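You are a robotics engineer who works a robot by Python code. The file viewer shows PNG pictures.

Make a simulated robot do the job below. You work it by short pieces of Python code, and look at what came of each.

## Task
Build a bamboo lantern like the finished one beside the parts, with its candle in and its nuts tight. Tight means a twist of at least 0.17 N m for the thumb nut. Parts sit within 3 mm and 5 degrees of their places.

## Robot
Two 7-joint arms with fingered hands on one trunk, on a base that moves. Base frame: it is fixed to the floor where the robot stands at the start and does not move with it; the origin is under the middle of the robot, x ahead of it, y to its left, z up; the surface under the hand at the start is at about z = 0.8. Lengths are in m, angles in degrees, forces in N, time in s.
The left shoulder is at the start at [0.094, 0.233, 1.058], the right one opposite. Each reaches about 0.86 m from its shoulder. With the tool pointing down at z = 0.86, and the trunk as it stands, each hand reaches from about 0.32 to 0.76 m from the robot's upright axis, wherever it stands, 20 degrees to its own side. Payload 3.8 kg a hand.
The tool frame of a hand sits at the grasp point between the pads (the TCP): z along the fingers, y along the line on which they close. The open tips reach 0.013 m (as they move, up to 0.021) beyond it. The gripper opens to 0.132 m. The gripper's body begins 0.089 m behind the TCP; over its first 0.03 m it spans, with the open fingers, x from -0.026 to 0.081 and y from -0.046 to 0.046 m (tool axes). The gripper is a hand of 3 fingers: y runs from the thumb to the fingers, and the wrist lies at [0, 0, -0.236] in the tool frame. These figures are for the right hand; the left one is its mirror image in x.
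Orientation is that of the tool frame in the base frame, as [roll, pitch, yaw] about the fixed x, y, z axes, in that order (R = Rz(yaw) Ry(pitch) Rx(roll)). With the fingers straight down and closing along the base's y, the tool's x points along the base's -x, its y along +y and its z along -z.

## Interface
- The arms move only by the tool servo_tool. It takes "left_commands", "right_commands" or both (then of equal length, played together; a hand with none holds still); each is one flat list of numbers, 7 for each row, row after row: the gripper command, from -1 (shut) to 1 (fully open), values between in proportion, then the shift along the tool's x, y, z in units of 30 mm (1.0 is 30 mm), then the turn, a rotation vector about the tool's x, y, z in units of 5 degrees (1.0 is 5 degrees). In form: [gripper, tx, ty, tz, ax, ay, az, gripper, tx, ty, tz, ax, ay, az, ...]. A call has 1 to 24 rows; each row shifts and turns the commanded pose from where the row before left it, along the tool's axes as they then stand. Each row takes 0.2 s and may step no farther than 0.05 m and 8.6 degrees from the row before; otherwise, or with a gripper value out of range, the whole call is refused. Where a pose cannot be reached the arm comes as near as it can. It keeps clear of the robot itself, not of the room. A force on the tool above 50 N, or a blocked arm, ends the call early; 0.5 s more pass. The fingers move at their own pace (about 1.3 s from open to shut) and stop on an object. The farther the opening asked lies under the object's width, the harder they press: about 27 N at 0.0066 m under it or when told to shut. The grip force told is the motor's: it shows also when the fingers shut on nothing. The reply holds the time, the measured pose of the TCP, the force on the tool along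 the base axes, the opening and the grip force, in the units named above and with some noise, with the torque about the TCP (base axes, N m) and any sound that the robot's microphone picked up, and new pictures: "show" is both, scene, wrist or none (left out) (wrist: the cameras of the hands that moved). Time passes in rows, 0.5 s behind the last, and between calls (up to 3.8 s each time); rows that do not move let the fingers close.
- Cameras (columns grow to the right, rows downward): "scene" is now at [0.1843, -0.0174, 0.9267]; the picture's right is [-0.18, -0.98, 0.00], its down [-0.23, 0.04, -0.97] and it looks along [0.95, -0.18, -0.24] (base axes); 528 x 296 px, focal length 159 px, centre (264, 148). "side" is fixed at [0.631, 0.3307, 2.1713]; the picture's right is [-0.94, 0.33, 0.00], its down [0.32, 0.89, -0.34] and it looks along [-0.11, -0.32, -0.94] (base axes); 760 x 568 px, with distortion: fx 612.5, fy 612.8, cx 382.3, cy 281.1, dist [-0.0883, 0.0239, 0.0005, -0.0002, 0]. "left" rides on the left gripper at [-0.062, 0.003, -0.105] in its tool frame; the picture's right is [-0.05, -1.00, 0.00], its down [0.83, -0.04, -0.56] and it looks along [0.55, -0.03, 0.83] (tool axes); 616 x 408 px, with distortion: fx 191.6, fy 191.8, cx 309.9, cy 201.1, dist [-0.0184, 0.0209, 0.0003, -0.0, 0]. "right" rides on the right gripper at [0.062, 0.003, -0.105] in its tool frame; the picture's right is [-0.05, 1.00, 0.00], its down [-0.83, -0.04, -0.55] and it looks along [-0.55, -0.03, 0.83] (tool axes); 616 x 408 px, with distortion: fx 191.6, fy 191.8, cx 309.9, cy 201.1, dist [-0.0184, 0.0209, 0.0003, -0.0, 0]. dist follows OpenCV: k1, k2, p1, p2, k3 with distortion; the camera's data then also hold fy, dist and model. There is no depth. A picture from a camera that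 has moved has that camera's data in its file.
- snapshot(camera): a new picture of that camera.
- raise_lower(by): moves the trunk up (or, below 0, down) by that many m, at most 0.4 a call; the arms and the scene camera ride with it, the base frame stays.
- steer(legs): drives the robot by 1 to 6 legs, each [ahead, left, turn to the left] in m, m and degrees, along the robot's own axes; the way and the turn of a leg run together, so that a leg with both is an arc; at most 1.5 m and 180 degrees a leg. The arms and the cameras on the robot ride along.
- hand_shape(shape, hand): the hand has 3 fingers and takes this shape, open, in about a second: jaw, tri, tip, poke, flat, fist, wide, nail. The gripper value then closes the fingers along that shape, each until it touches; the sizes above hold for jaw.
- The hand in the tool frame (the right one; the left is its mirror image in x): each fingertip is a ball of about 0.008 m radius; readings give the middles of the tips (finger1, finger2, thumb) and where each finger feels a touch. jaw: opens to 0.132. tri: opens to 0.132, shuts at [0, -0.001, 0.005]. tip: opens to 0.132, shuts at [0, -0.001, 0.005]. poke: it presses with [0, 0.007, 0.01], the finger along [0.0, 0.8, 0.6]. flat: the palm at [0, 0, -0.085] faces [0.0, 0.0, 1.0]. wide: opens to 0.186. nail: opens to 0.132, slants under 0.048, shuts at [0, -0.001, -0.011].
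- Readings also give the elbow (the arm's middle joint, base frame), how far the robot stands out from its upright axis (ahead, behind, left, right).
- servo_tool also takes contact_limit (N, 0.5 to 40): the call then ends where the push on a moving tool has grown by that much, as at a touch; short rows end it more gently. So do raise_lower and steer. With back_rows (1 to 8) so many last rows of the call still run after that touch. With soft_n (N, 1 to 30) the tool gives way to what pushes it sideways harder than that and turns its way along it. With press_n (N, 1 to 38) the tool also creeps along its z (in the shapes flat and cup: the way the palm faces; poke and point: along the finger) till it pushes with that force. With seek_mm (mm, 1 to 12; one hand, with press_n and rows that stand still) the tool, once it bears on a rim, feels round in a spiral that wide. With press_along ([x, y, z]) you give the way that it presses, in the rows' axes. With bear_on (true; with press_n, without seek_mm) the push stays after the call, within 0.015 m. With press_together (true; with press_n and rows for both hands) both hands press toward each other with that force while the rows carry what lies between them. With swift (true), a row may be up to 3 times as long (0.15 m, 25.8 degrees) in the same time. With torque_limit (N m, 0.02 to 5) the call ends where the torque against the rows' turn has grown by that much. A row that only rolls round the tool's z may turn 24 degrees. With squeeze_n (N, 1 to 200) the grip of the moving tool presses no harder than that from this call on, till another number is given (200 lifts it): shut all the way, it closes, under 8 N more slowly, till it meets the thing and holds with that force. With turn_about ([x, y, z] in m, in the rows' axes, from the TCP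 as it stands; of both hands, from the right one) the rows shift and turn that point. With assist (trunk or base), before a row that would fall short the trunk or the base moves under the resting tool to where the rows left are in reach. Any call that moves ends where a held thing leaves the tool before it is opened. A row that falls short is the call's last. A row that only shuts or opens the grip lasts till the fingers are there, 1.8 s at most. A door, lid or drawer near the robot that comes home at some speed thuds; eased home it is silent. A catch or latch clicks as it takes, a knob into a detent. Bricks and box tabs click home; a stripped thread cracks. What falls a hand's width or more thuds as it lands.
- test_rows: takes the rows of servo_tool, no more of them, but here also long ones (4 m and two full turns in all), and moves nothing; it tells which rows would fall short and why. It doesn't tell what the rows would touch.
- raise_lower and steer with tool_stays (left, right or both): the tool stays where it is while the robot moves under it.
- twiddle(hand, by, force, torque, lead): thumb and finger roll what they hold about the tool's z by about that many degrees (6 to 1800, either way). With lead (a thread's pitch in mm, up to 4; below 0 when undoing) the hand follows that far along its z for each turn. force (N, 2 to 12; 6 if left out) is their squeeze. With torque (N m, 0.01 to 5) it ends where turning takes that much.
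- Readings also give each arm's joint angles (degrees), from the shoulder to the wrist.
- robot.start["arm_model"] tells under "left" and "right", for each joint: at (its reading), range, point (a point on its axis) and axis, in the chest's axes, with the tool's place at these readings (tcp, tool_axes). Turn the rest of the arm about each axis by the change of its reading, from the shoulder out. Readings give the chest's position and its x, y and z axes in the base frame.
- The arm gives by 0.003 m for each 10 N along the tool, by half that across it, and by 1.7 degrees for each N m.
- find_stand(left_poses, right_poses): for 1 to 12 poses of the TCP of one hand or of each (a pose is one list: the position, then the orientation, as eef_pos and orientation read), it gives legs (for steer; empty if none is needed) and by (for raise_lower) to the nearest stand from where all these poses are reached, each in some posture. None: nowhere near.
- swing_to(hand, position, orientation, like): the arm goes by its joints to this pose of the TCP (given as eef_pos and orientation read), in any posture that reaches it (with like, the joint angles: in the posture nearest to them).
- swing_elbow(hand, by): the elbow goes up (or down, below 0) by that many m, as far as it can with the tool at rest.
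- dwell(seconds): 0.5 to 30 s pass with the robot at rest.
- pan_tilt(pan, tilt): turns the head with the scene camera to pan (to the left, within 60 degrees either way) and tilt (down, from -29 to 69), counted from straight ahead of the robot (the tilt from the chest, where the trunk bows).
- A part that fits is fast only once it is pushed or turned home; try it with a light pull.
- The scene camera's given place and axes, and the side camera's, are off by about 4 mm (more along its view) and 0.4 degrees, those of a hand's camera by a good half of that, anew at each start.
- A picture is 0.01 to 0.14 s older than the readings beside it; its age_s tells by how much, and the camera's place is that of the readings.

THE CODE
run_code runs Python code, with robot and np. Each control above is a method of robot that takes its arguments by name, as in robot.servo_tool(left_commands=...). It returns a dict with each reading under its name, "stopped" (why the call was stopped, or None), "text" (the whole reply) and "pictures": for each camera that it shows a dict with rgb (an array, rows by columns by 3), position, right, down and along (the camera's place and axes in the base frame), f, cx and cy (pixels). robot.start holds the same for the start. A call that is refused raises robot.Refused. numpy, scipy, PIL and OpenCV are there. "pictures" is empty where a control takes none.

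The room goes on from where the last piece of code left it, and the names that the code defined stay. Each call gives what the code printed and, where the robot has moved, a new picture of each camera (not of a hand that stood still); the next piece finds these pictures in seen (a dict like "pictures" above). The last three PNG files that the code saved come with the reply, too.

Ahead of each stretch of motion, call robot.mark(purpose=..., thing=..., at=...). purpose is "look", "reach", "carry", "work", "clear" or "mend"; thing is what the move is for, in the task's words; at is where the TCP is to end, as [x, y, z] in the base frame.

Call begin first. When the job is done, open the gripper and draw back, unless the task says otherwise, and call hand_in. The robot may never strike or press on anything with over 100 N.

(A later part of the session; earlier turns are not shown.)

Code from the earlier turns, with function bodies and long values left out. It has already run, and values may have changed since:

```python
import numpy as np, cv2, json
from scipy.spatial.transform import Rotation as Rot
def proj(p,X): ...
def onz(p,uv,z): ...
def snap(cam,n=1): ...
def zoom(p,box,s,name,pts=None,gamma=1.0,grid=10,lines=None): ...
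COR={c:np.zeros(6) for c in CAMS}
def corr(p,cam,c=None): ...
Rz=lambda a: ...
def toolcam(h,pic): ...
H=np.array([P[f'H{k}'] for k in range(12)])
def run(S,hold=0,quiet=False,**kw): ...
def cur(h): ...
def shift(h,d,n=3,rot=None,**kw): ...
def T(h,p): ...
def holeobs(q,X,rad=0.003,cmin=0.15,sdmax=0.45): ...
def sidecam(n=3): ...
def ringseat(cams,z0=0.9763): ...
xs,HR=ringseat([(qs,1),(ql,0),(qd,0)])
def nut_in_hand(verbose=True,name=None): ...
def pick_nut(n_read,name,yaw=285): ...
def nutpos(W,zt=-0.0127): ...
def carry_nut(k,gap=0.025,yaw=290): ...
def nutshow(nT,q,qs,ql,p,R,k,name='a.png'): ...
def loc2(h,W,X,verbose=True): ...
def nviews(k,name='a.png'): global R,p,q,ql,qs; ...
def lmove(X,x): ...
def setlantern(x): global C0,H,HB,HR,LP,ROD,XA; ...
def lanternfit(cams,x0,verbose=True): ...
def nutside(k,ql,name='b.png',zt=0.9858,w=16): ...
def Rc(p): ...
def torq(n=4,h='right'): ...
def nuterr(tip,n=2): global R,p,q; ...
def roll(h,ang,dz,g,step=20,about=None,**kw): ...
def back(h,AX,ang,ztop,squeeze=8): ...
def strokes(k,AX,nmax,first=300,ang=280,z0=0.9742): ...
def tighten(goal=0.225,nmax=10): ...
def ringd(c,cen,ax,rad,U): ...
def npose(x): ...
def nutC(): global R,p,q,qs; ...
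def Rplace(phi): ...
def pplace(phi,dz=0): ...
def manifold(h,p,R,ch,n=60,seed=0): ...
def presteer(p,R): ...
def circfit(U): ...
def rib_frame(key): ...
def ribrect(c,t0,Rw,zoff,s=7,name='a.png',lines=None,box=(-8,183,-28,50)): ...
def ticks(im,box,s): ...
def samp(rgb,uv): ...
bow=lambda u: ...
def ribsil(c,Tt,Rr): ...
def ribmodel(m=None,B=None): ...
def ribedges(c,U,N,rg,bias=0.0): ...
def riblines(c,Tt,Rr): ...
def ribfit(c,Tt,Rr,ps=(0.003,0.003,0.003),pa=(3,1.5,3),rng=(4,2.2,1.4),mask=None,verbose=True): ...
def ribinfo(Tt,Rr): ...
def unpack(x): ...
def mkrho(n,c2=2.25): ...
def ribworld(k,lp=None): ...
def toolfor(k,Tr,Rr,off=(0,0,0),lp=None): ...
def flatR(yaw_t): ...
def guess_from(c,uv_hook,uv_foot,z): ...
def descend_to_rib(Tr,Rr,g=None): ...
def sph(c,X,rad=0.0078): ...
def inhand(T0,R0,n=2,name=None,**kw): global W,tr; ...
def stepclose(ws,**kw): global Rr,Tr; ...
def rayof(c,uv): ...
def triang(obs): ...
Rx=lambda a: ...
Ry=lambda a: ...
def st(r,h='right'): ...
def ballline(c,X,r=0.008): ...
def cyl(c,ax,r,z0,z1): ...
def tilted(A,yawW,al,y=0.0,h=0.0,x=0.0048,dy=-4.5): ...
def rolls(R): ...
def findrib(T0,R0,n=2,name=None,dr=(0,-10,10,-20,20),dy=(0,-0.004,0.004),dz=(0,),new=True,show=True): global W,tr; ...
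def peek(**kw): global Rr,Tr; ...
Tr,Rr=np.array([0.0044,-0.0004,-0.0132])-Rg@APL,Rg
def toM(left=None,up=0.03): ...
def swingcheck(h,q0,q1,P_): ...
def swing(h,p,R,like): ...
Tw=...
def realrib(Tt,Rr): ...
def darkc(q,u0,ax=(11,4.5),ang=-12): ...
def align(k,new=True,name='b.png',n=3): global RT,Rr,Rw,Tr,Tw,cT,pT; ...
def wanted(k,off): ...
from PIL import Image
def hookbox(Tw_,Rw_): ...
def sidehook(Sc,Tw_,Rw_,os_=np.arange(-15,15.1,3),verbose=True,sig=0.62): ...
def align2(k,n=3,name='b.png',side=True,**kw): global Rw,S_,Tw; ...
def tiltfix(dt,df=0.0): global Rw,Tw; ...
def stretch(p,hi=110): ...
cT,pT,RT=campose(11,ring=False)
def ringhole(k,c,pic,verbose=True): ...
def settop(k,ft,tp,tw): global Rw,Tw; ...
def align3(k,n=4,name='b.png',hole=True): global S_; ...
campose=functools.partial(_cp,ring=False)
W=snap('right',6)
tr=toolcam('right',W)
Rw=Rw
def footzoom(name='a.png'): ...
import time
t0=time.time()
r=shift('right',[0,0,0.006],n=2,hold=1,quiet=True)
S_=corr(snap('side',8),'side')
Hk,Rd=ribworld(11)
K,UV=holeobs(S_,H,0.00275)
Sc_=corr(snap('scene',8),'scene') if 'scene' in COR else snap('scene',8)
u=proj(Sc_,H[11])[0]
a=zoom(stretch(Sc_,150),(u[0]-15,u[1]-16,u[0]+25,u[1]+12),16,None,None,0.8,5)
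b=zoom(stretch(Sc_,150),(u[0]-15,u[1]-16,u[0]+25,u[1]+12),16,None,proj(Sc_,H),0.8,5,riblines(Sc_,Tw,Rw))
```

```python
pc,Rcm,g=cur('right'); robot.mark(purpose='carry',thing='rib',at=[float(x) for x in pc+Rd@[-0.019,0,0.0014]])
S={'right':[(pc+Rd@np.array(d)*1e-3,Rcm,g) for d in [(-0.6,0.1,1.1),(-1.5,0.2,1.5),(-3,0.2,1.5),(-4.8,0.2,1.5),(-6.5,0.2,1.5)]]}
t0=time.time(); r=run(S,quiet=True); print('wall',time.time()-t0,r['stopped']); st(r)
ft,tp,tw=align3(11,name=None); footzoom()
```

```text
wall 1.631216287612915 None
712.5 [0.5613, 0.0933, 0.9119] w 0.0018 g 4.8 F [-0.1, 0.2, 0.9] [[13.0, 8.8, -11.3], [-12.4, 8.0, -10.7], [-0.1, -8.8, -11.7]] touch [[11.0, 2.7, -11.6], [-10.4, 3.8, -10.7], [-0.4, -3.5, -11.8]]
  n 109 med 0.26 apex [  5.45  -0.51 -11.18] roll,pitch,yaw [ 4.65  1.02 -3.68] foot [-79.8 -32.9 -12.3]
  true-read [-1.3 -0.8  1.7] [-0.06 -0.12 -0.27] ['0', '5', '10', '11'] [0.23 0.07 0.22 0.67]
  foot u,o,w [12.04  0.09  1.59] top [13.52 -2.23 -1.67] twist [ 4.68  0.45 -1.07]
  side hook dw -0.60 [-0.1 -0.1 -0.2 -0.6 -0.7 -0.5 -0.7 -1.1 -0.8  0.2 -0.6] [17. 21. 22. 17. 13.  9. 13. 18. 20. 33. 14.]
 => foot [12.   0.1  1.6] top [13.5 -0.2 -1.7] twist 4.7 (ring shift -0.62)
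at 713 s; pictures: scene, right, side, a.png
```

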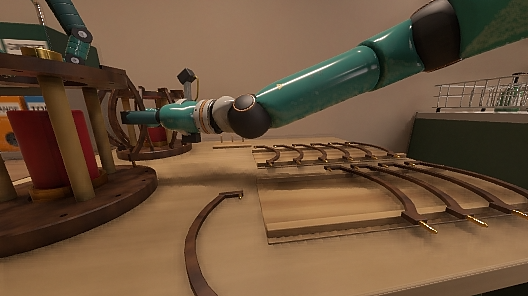

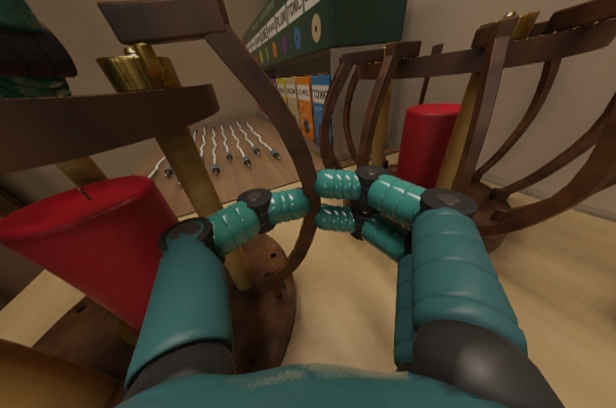

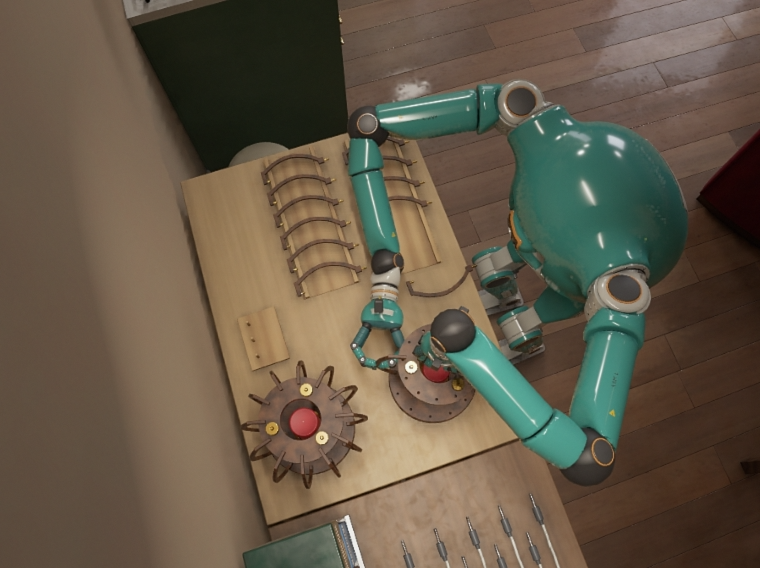

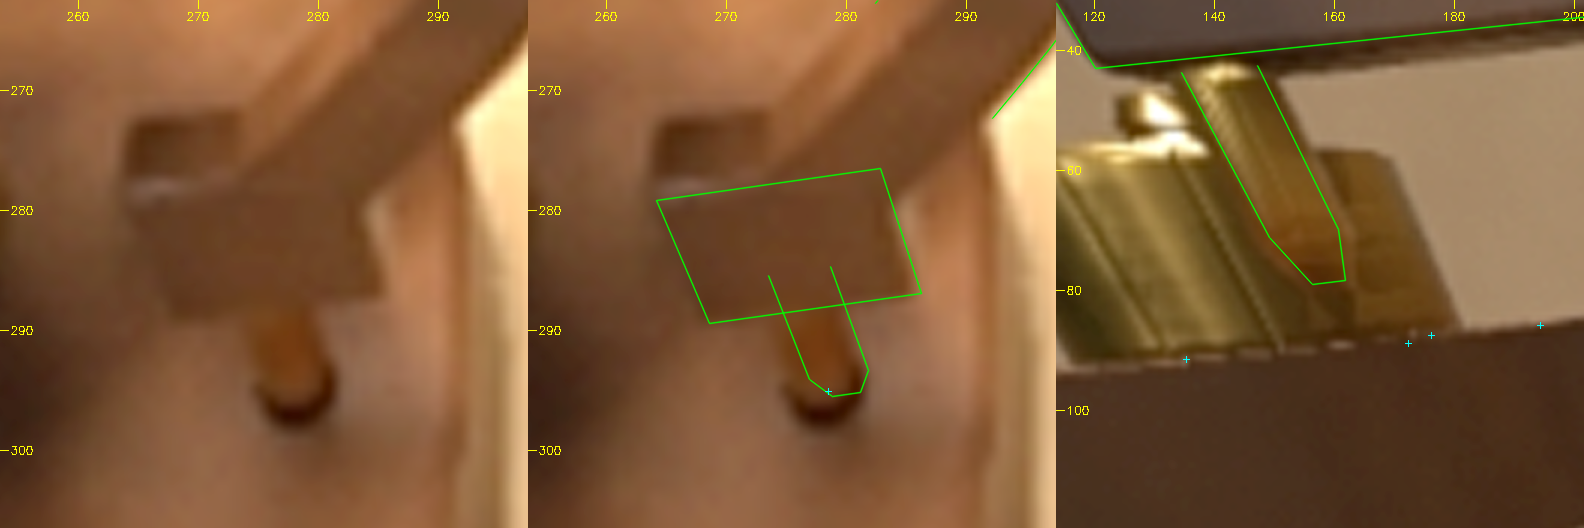

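```python
pc,Rcm,g=cur('right')
S={'right':[(pc+Rd@np.array(d)*1e-3,Rx(0)@Rot.from_rotvec(-Rd[:,1]*np.radians(a)).as_matrix()@Rcm,g) for d,a in [((-0.7,0,0.6),0.4),((-1.8,0,0.8),0.6),((-3.5,0,0.8),0.6),((-5.5,0,0.8),0.6),((-7.5,0,0.8),0.6)]]}
print((S['right'][-1][1]@Rcm.T@Rd[:,0])@Rd[:,2])
t0=time.time(); r=run(S,quiet=True); print('wall',time.time()-t0,r['stopped']); st(r)
ft,tp,tw=align3(11,name=None); footzoom()
```

```text
0.0104717841162458
wall 1.9884047508239746 None
713.9 [0.562, 0.0937, 0.9046] w 0.0 g 3.3 F [0.8, 0.6, 0.2] [[11.9, 8.2, -10.8], [-11.9, 7.3, -11.0], [0.2, -8.0, -12.0]] touch [[10.8, 5.2, -10.5], [-10.7, 3.4, -12.5], [-1.1, -4.1, -11.9]]
  n 96 med 0.23 apex [  8.15   0.9  -12.68] roll,pitch,yaw [ 6.41  2.72 -1.69] foot [-75.8 -34.7 -12.7]
  true-read [-1.6 -1.2  1.4] [-0.09 -0.19 -0.2 ] ['0', '5', '10', '11'] [0.08 0.14 0.3  0.82]
  foot u,o,w [ 8.56 -1.01  0.86] top [10.46  2.41 -5.54] twist [6.25 1.69 0.93]
  side hook dw 2.10 [2.4 2.3 2.1 2.  2.  1.9 1.9 2.  2.1 2.2 2.1] [12. 13. 14. 13. 18. 12. 12. 14. 15. 13. 17.]
 => foot [ 8.6 -1.   0.9] top [10.5  2.7 -2.8] twist 6.2 (ring shift -0.63)
at 714 s; pictures: scene, right, side, a.png
```

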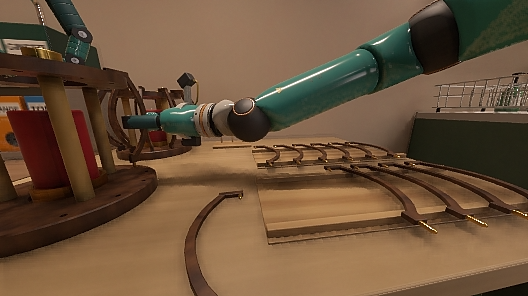

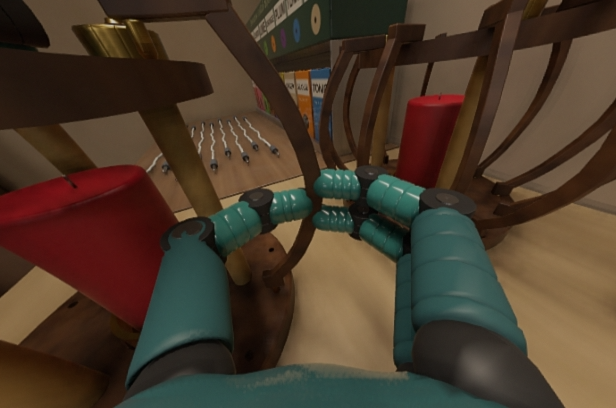

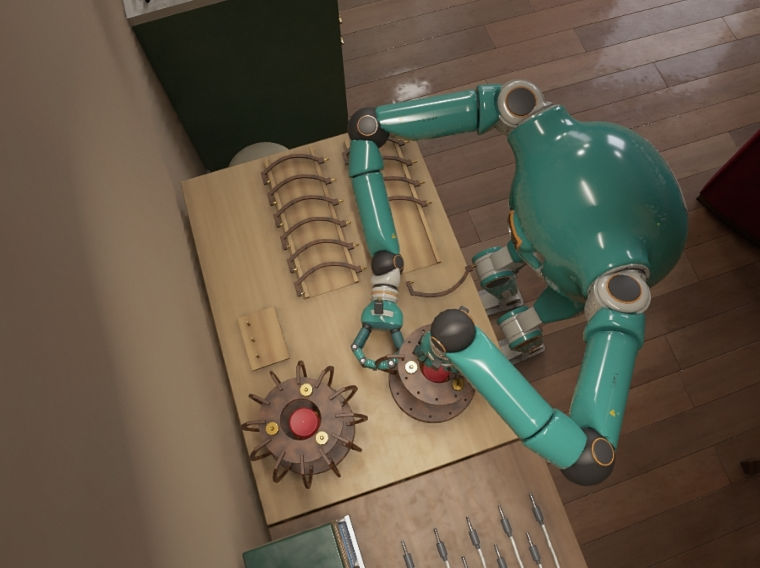

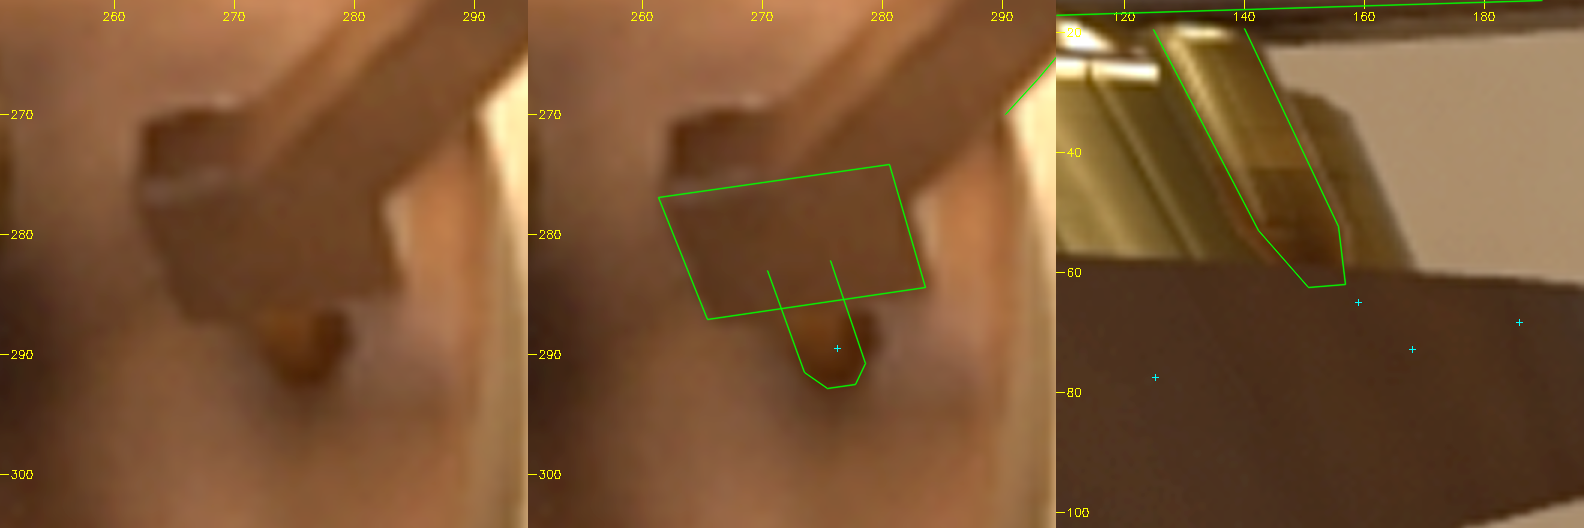

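```python
def topzoom(k,name='s.png'):
    u=proj(S_,HR[(k-4)%12])[0]; box=(u[0]-22,u[1]-14,u[0]+14,u[1]+22)
    Image.fromarray(np.hstack([zoom(stretch(S_,200),box,18,None,None,0.8,10),zoom(stretch(S_,200),box,18,None,proj(S_,HR[:12]),0.8,10,[proj(S_,hookbox(Tw,Rw))])])).save(name)
S_=corr(snap('side',8),'side'); topzoom(11)
Sc_=corr(snap('scene',8),'scene'); u=proj(Sc_,HR[7])[0]; print(u)
a=zoom(stretch(Sc_,170),(u[0]-20,u[1]-20,u[0]+30,u[1]+15),13,None,None,0.8,5); b=zoom(stretch(Sc_,170),(u[0]-20,u[1]-20,u[0]+30,u[1]+15),13,None,proj(Sc_,HR[:12]),0.8,5,riblines(Sc_,Tw,Rw))
Image.fromarray(np.hstack([a,b])).save('b.png')
zoom(W,(60,0,400,330),3,'a.png',proj(cT,np.r_[H,HR[:12]]),0.65,20,riblines(tr,Tr,Rr));
```

```text
[105.9556  80.6477]
at 714 s; pictures: s.png, b.png, a.png
```

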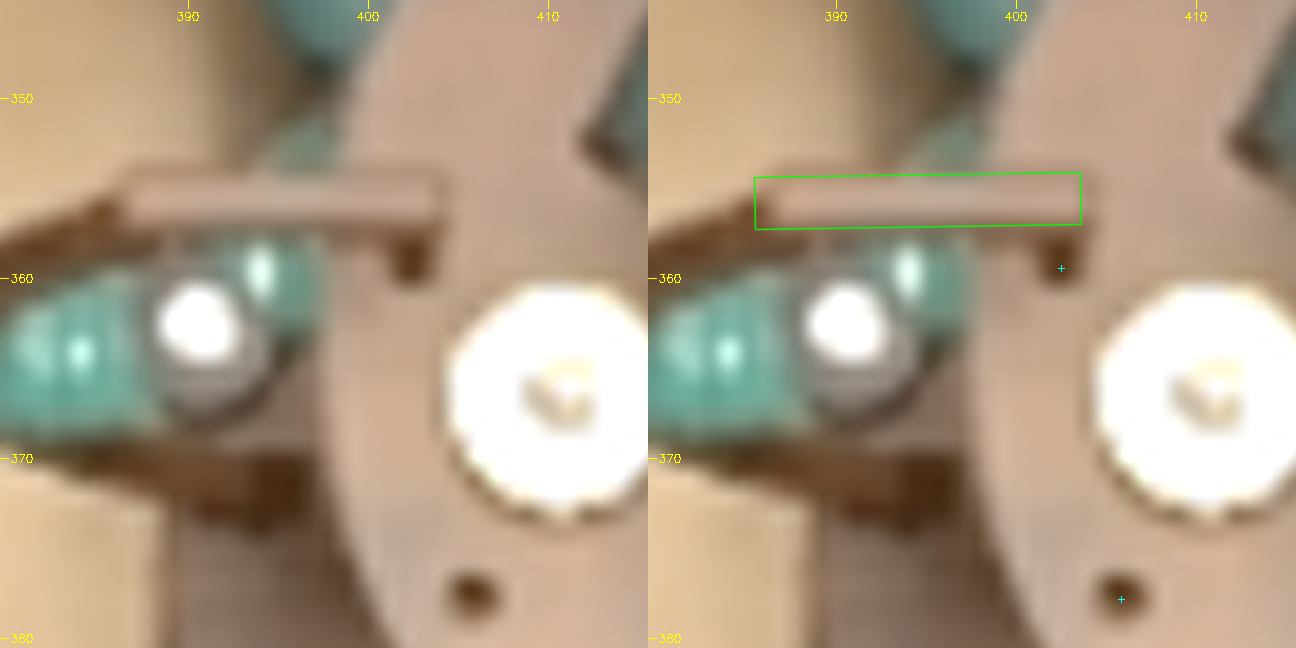

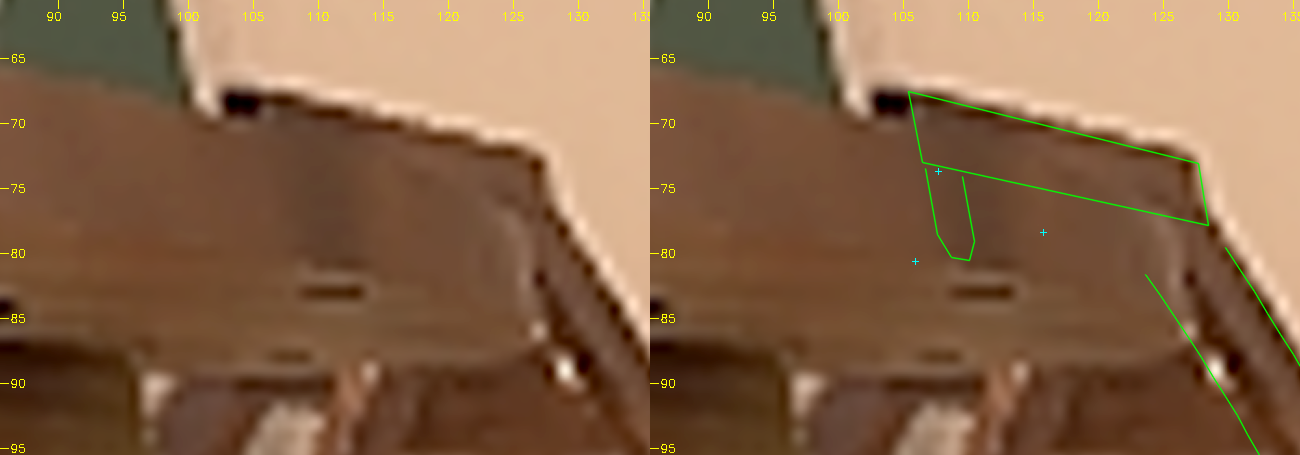

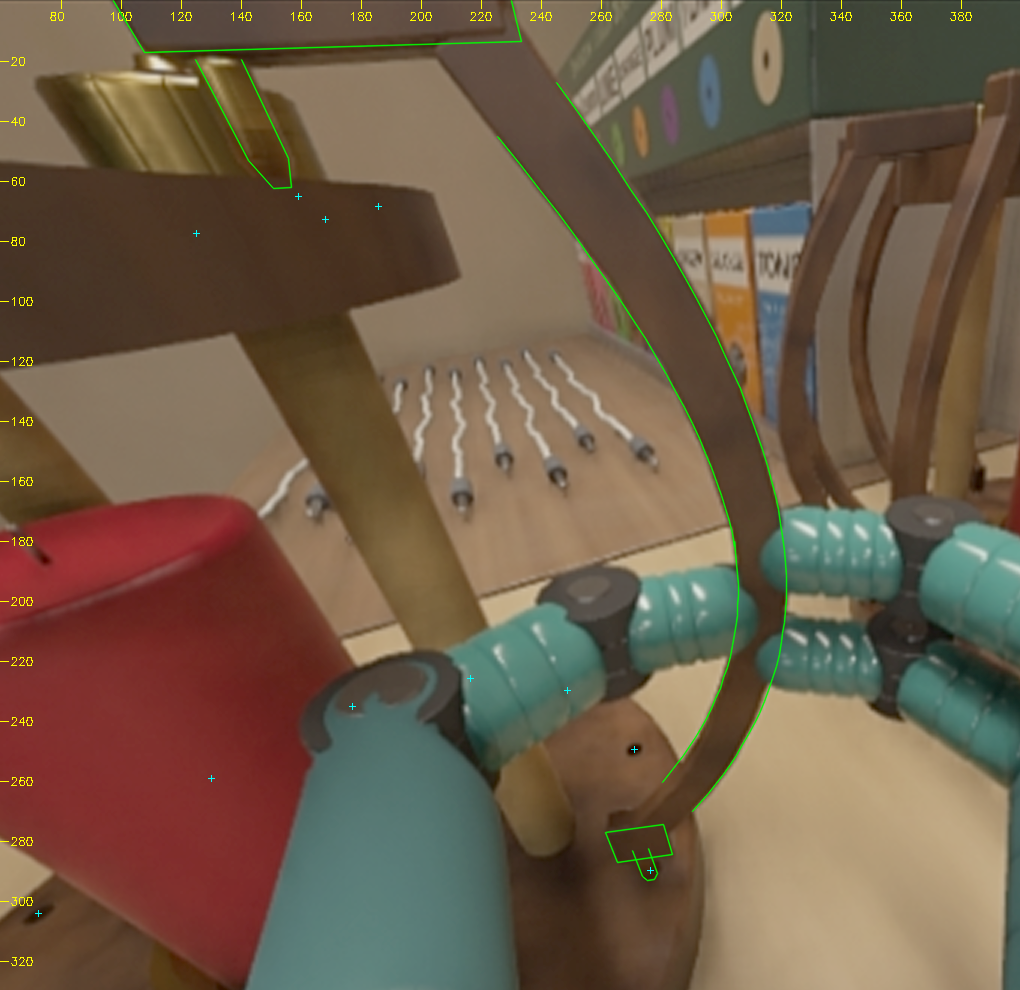

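```python
pc,Rcm,g=cur('right')
S={'right':[(pc+Rd@np.array(d)*1e-3,Rot.from_rotvec(-Rd[:,1]*np.radians(a)).as_matrix()@Rcm,g) for d,a in [((1.5,-0.2,0.5),0.3),((2.5,-0.5,1.5),0.8)]]}
t0=time.time(); r=run(S,quiet=True); print('wall',time.time()-t0,r['stopped']); st(r)
ft,tp,tw=align3(11,name=None); footzoom(); topzoom(11)
```

```text
wall 1.1734552383422852 None
714.8 [0.5633, 0.094, 0.9073] w 0.0 g 3.1 F [-0.8, -0.2, -0.4] [[11.9, 8.2, -10.8], [-12.2, 6.1, -11.1], [0.2, -8.0, -12.0]] touch [[11.7, 5.0, -10.2], [-11.0, 3.6, -12.4], [-1.5, -4.2, -12.5]]
  n 95 med 0.24 apex [  7.68   0.48 -12.32] roll,pitch,yaw [ 6.51  2.78 -2.29] foot [-76.7 -34.2 -12.2]
  true-read [-2.3 -0.1  1.6] [-0.12 -0.25 -0.38] ['0', '5', '10', '11'] [0.2  0.11 0.26 0.61]
  foot u,o,w [10.74 -0.38  1.34] top [12.56  0.98 -2.63] twist [6.48 0.68 0.26]
  side hook dw 1.70 [2.  2.  1.7 2.  1.9 1.8 1.  1.6 1.7 1.7 1.8] [12. 11.  9.  9.  7.  9. 21.  8. 19. 19.  7.]
 => foot [10.7 -0.4  1.3] top [12.6  1.5 -0.3] twist 6.5 (ring shift -0.60)
at 715 s; pictures: scene, right, side, a.png, s.png
```

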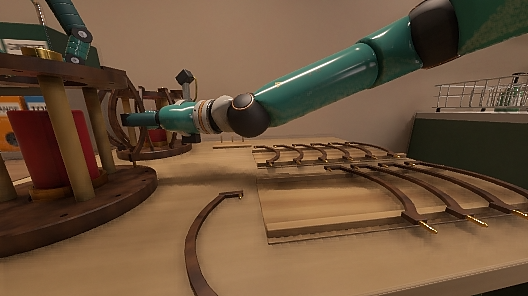

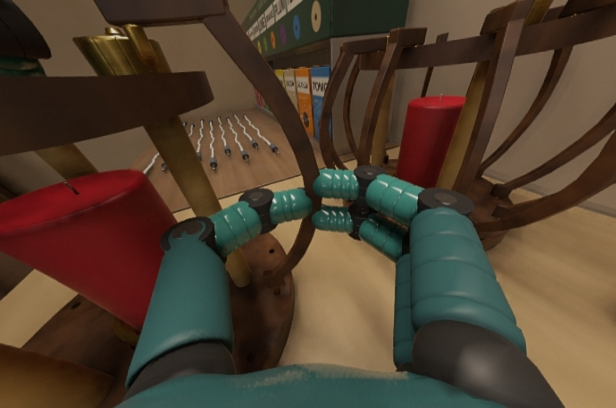

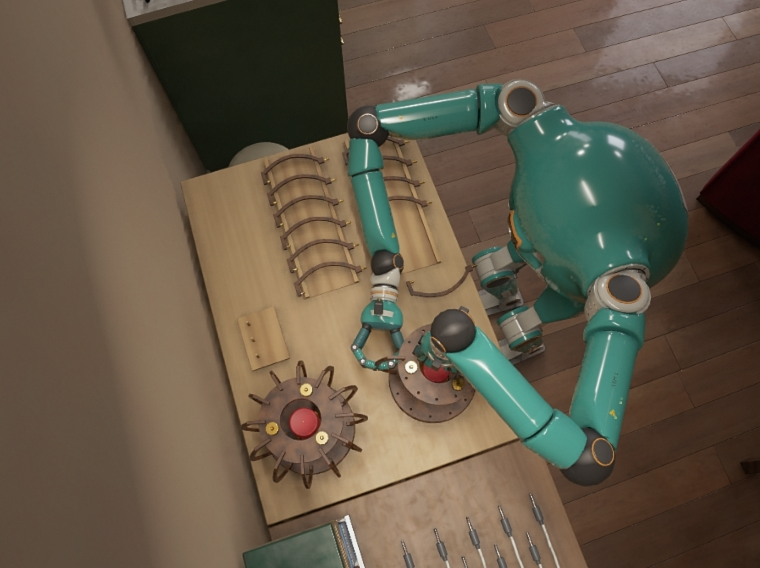

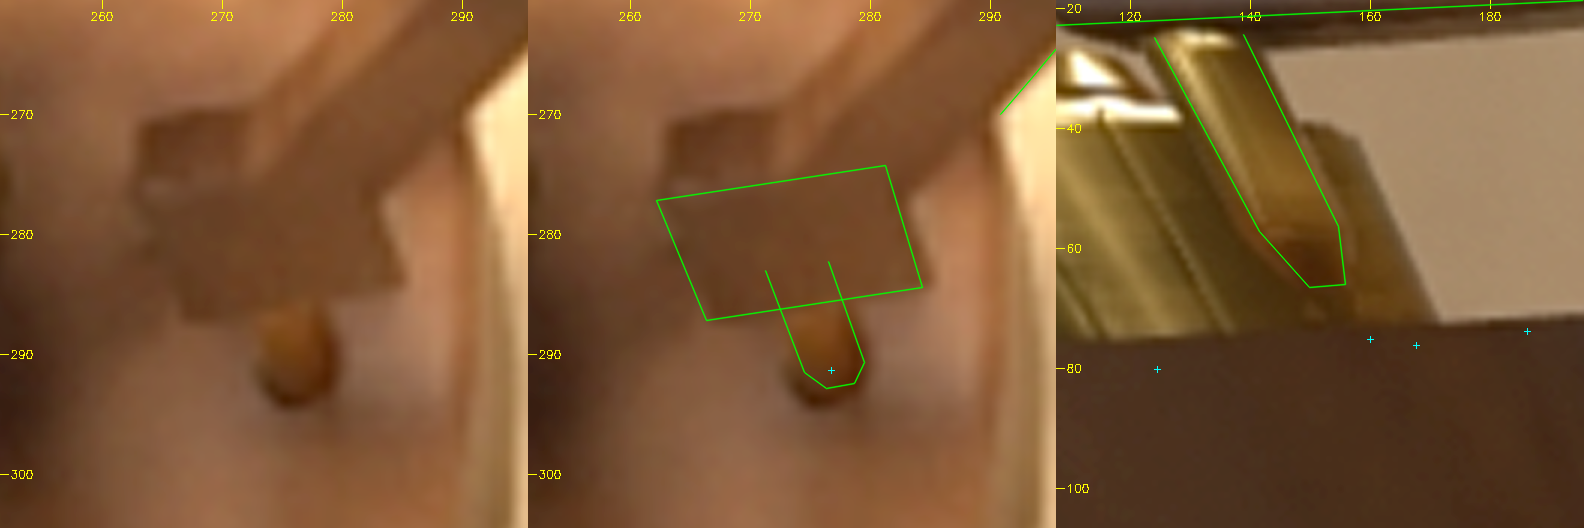

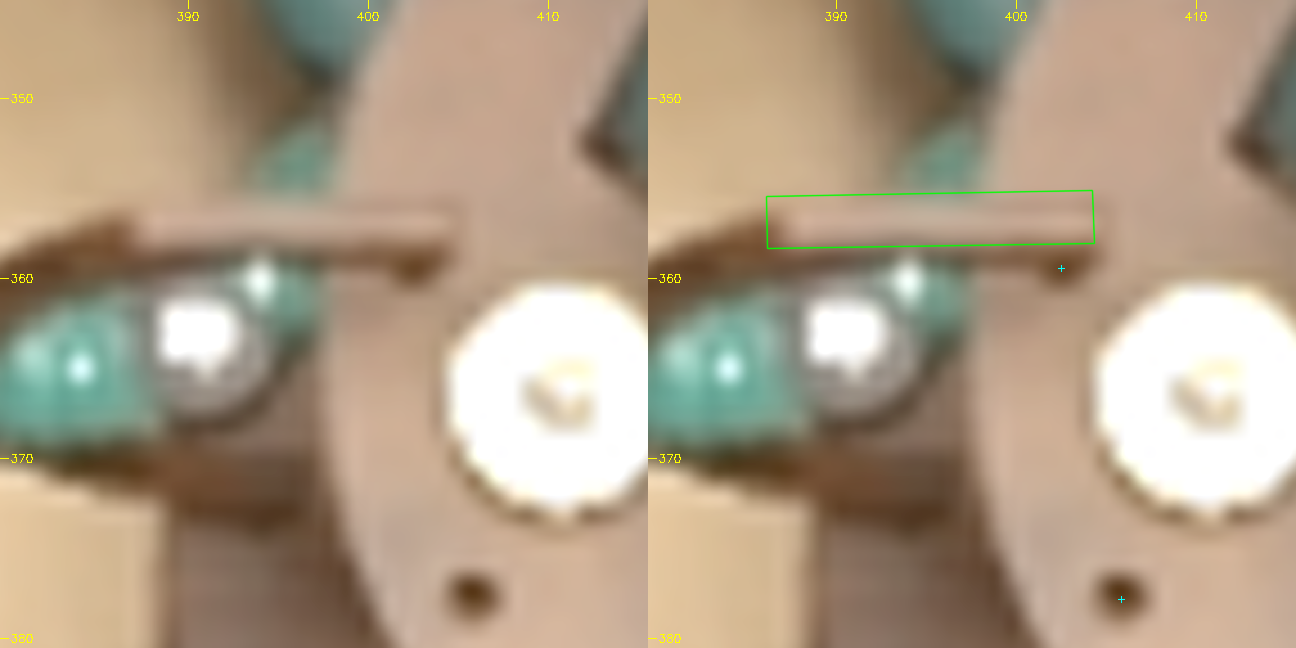

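```python
pc,Rcm,g=cur('right')
S={'right':[(pc+Rd@np.array(d)*1e-3,Rcm,g) for d in [(-2,-0.2,0),(-5,-0.3,0),(-8,-0.3,0),(-11,-0.3,0),(-13,-0.3,0)]]}
t0=time.time(); r=run(S,quiet=True); print('wall',time.time()-t0,r['stopped']); st(r); print([l for l in r['text'].split('\n') if 'sound' in l or 'heard' in l])
ft,tp,tw=align3(11,name='b.png'); footzoom(); topzoom(11)
```

```text
wall 1.9305071830749512 None
716.1 [0.563, 0.0936, 0.8961] w 0.0 g 4.1 F [1.1, -0.6, 2.8] [[11.9, 8.2, -10.8], [-12.2, 6.1, -11.1], [0.2, -8.0, -12.0]] touch [[10.6, 5.0, -10.3], [-11.0, 1.7, -11.8], [-1.0, -3.9, -11.8]]
[]
  n 93 med 0.23 apex [  8.9    0.29 -12.15] roll,pitch,yaw [ 5.21  2.04 -2.49] foot [-75.6 -34.  -12.3]
  true-read [-1.8  0.3  0.3] [-0.08 -0.14 -0.36] ['0', '5', '10'] [0.17 0.06 0.16]
  foot u,o,w [-0.64 -0.17  1.61] top [ 1.15  0.55 -0.35] twist [5.14 0.02 0.11]
  side hook dw 0.10 [ 0.2  0.1  0.1  0.1  0.1  0.1 -0.2 -0.   0.3  0.2  0.4] [13. 12. 13. 13. 14. 15. 22. 16. 25. 26.  7.]
 => foot [-0.6 -0.2  1.6] top [1.2 2.2 0.2] twist 5.1 (ring shift -0.50)
at 716 s; pictures: scene, right, side, b.png, a.png, s.png
```

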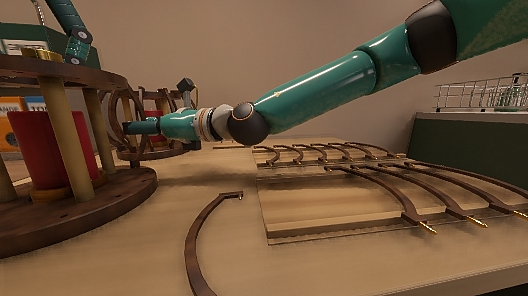

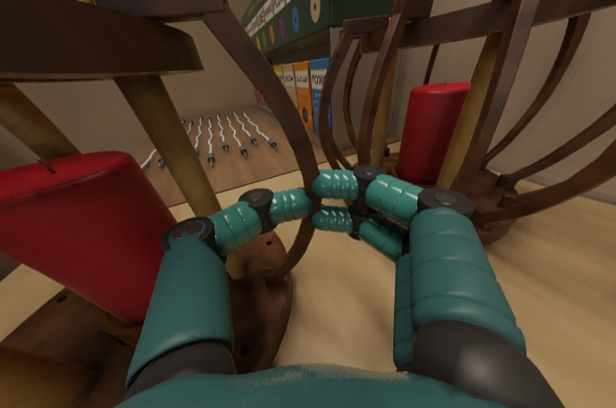

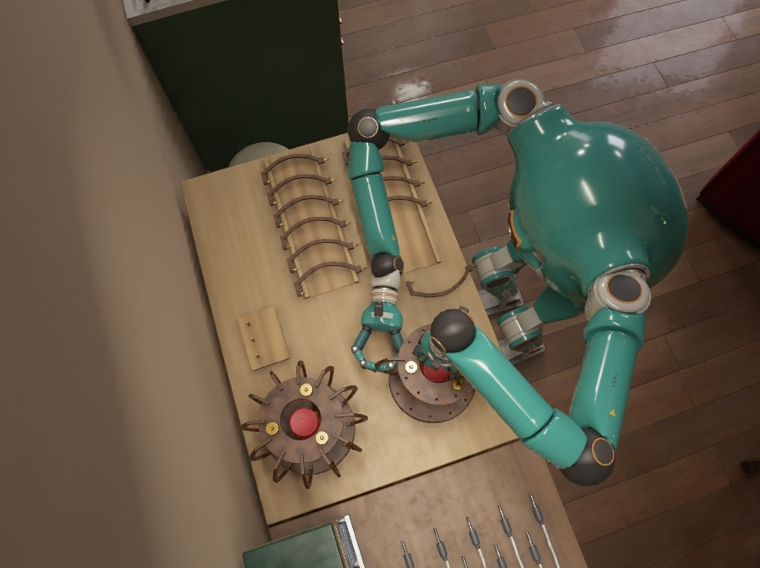

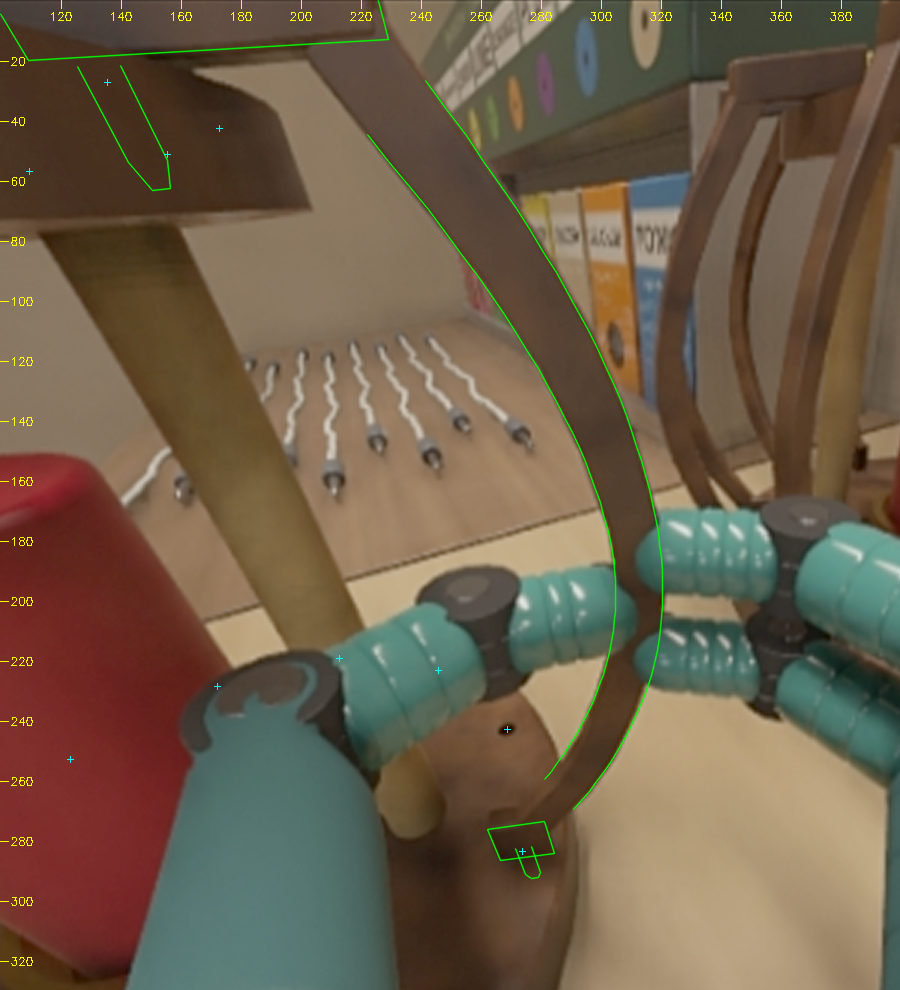

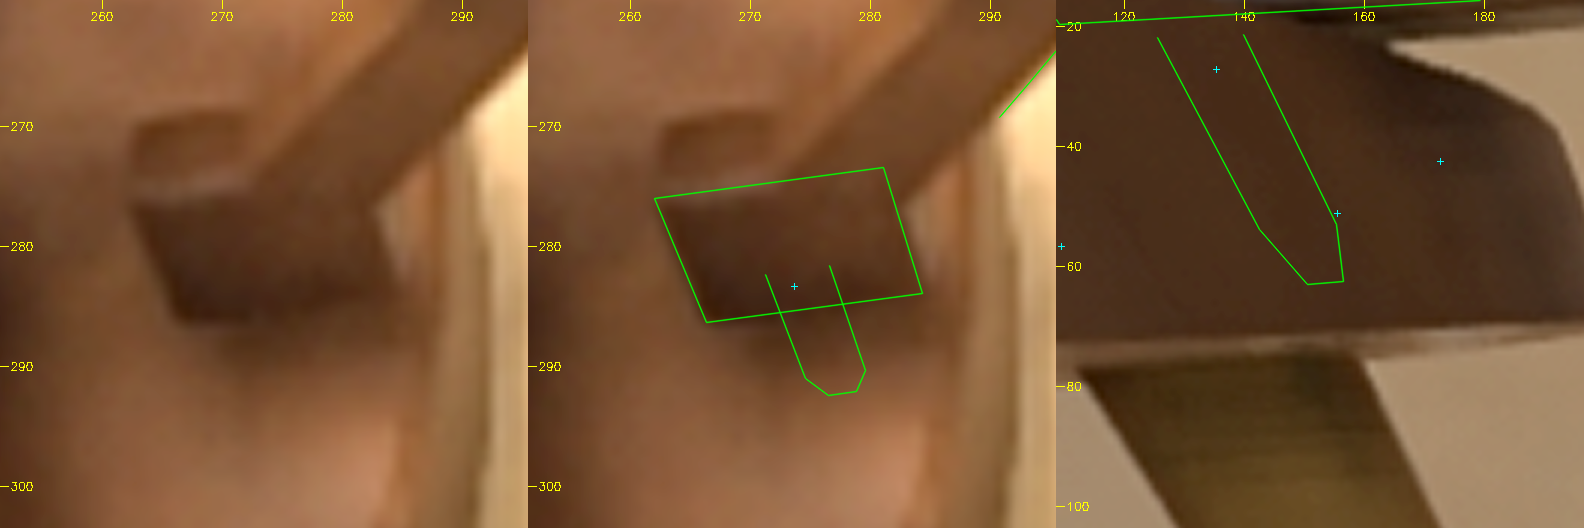

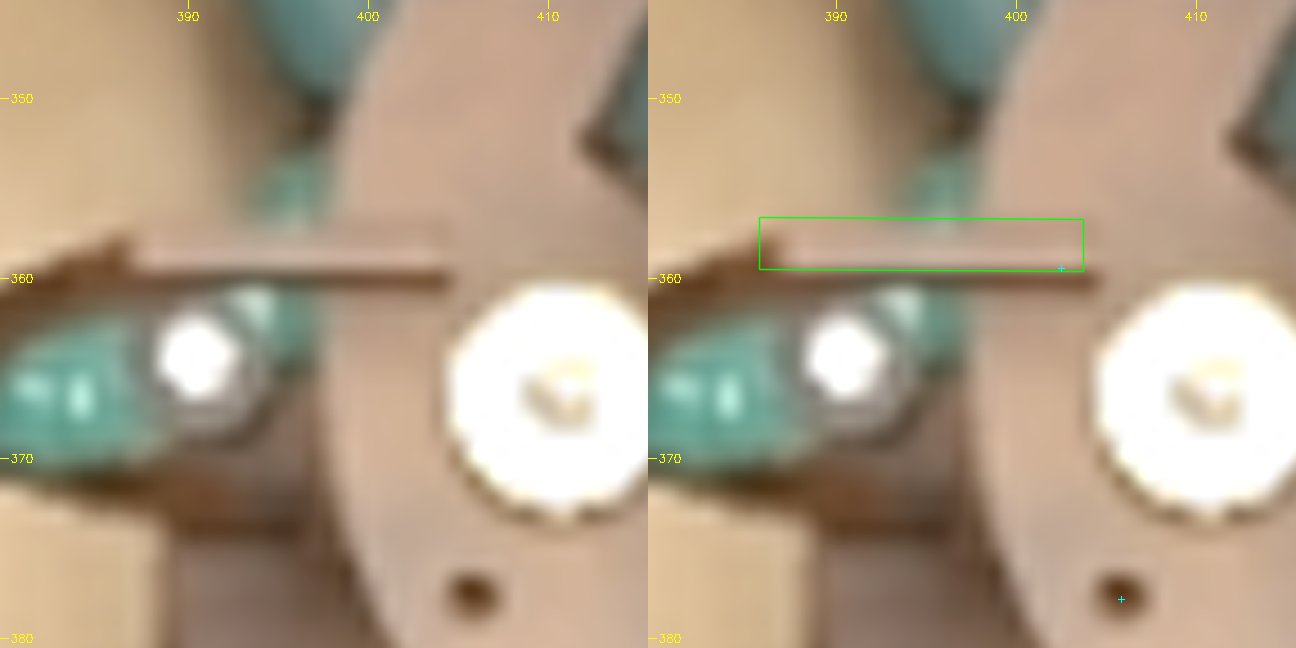

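```python
pc,Rcm,g=cur('right'); a=T('right',H[11]+Rd@[0,-0.007,0])
robot.mark(purpose='work',thing='rib',at=[float(x) for x in pc-[0,0,0.003]])
S={'right':[(np.r_[(a+Rz(-t)@(pc-a))[:2],pc[2]+dz*1e-3],Rz(-t)@Rcm,g) for t,dz in [(1.5,0.5),(3.2,0),(4.5,-1.5),(4.5,-3)]]}
r=run(S,hold=2); st(r)
ft,tp,tw=align3(11,name=None); footzoom(); topzoom(11)
```

```text
t 717.3 stopped: None
  right [0.5627, 0.0904, 0.8921] [-129.3, -86.5, 9.8] F [-1.1, 0.1, 3.5] T [0.0, 0.07, -0.01] w 0.0 g 4.6 q [110.6, 40.7, -99.4, 103.1, -44.3, -36.2, -134.6]
  | left_mean force: [-0.22, 0.03, 0.04]
  | right_mean force: [-0.5, 0.23, 2.88]
  | right_touch: [[0.0109, 0.0046, -0.0114], [-0.011, 0.0022, -0.0121], [-0.0008, -0.0052, -0.0115]]
  | right joints allow a turn about the tool's z of: [360.0, -80.0]
717.3 [0.5627, 0.0904, 0.8921] w 0.0 g 4.6 F [-1.1, 0.1, 3.5] [[11.9, 8.2, -10.8], [-12.2, 6.1, -11.1], [0.8, -8.9, -12.0]] touch [[10.9, 4.6, -11.4], [-11.0, 2.2, -12.1], [-0.8, -5.2, -11.5]]
  n 77 med 0.21 apex [  8.67   0.45 -10.1 ] roll,pitch,yaw [ 1.78  0.95 -1.27] foot [-75.1 -35.5  -9.8]
  true-read [-2.2  0.3  1.6] [-0.11 -0.17 -0.5 ] ['0', '5', '10'] [0.14 0.07 0.15]
  foot u,o,w [-2.82 -1.94  4.03] top [-0.82  2.1   7.01] twist [-2.89 -1.2   1.31]
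  side hook dw -6.00 [ 0.8  0.6  6.   0.8  1.5  6.  -6.  -6.  -6.  -6.  -6. ] [36. 36. 35. 36. 43. 44. 38. 36. 16. 15. 33.]
  side view of hook unsure
 => foot [-2.8 -1.9  4. ] top [-0.8  3.5  8.2] twist -2.9 (ring shift -0.56)
at 717 s; pictures: scene, right, side, a.png, s.png
```

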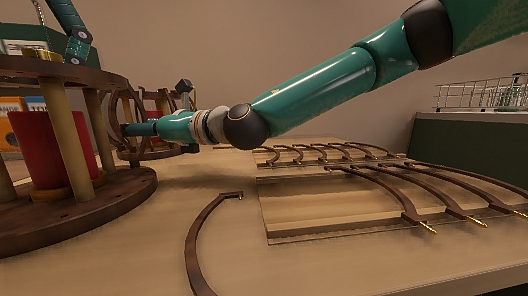

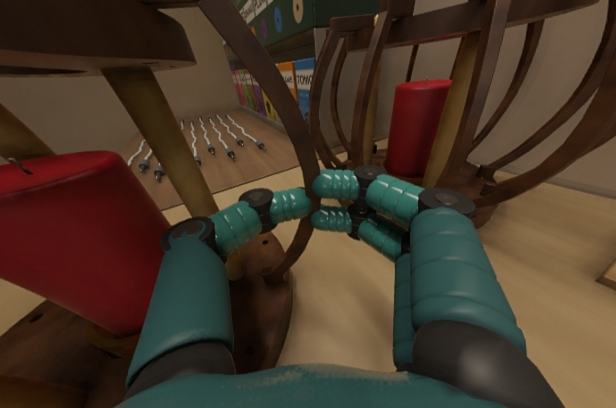

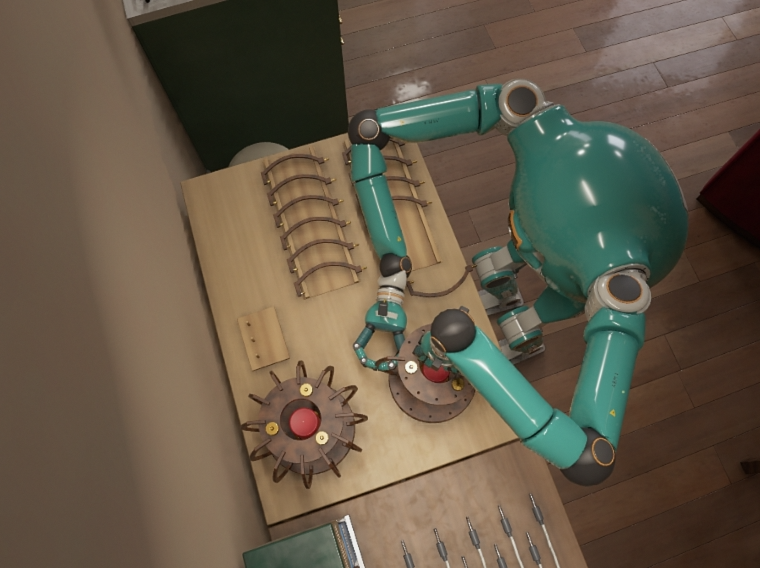

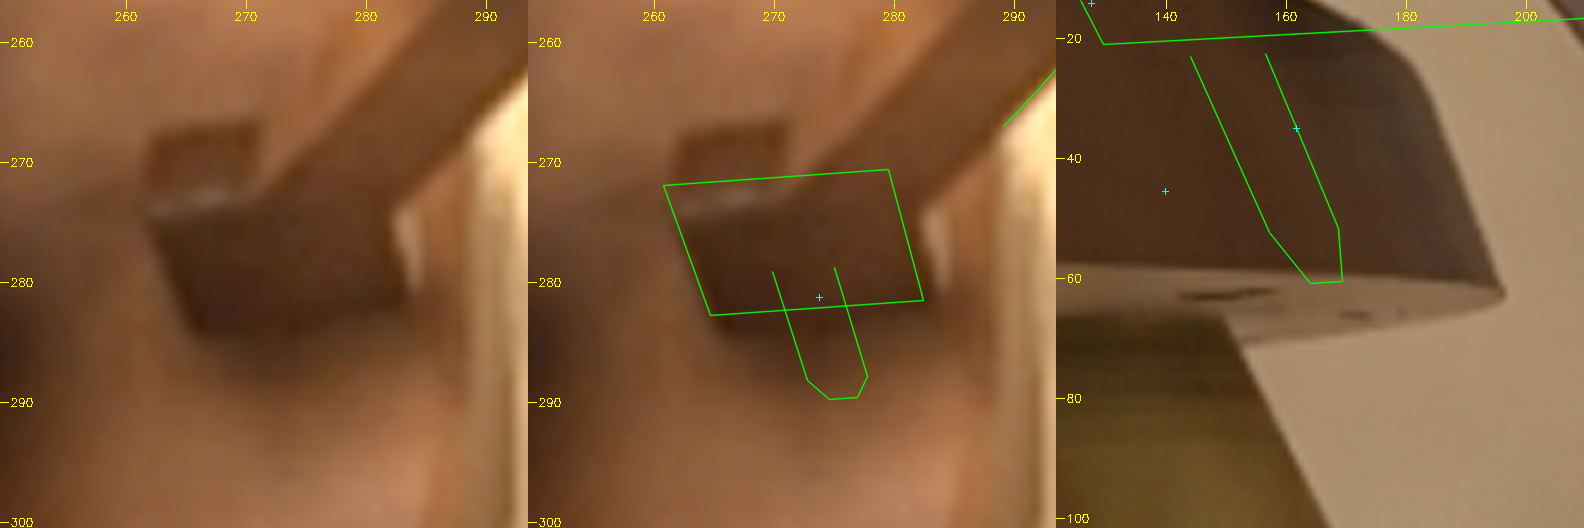

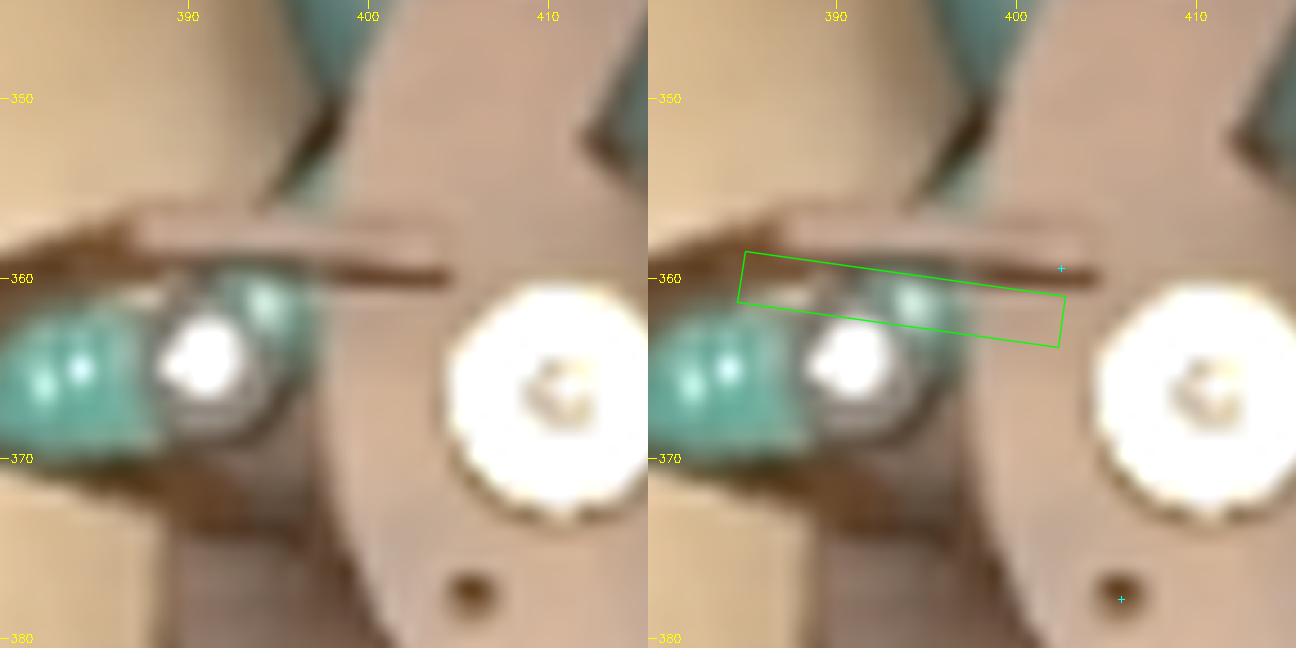

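```python
Sc0=corr(snap('scene',8),'scene'); W0=snap('right',4)
r=shift('right',[0,0,0.0065],n=3,hold=2); st(r)
Sc1=corr(snap('scene',8),'scene'); W=snap('right',4); tr=toolcam('right',W); cT,pT,RT=campose(11)
u=proj(Sc1,H[11])[0]; v=proj(Sc1,HR[7])[0]
Image.fromarray(np.vstack([np.hstack([zoom(stretch(s,130),(u[0]-15,u[1]-16,u[0]+25,u[1]+8),16,None,None,0.8,5) for s in (Sc0,Sc1)]),np.hstack([zoom(stretch(s,170),(v[0]-10,v[1]-14,v[0]+30,v[1]+10),16,None,None,0.8,5) for s in (Sc0,Sc1)])])).save('b.png')
u=proj(cT,H[11])[0]
zoom(stretch(W),(u[0]-22,u[1]-22,u[0]+22,u[1]+22),12,'a.png',proj(cT,H),0.8,10,riblines(cT,*ribworld(11)));
```

```text
t 718.5 stopped: None
  right [0.5634, 0.0913, 0.8984] [-130.0, -86.5, 10.4] F [-0.7, 0.6, -1.4] T [0.0, 0.04, 0.01] w 0.0 g 3.1 q [111.2, 41.1, -99.4, 103.5, -43.6, -36.0, -134.8]
  | left_mean force: [0.39, -0.3, -0.23]
  | right_mean force: [-0.33, 0.33, -0.65]
  | right_touch: [[0.0112, 0.0045, -0.0108], [-0.0105, 0.0021, -0.0113], [-0.0009, -0.0054, -0.0117]]
  | right joints allow a turn about the tool's z of: [360.0, -80.0]
718.5 [0.5634, 0.0913, 0.8984] w 0.0 g 3.1 F [-0.7, 0.6, -1.4] [[11.9, 8.2, -10.8], [-12.2, 6.1, -11.1], [0.8, -8.9, -12.0]] touch [[11.2, 4.5, -10.8], [-10.5, 2.1, -11.3], [-0.9, -5.4, -11.7]]
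  true-read [-2.4 -0.8  0. ] [-0.07 -0.14 -0.32] ['0', '5', '10'] [0.15 0.06 0.15]
at 719 s; pictures: scene, right, side, b.png, a.png
```

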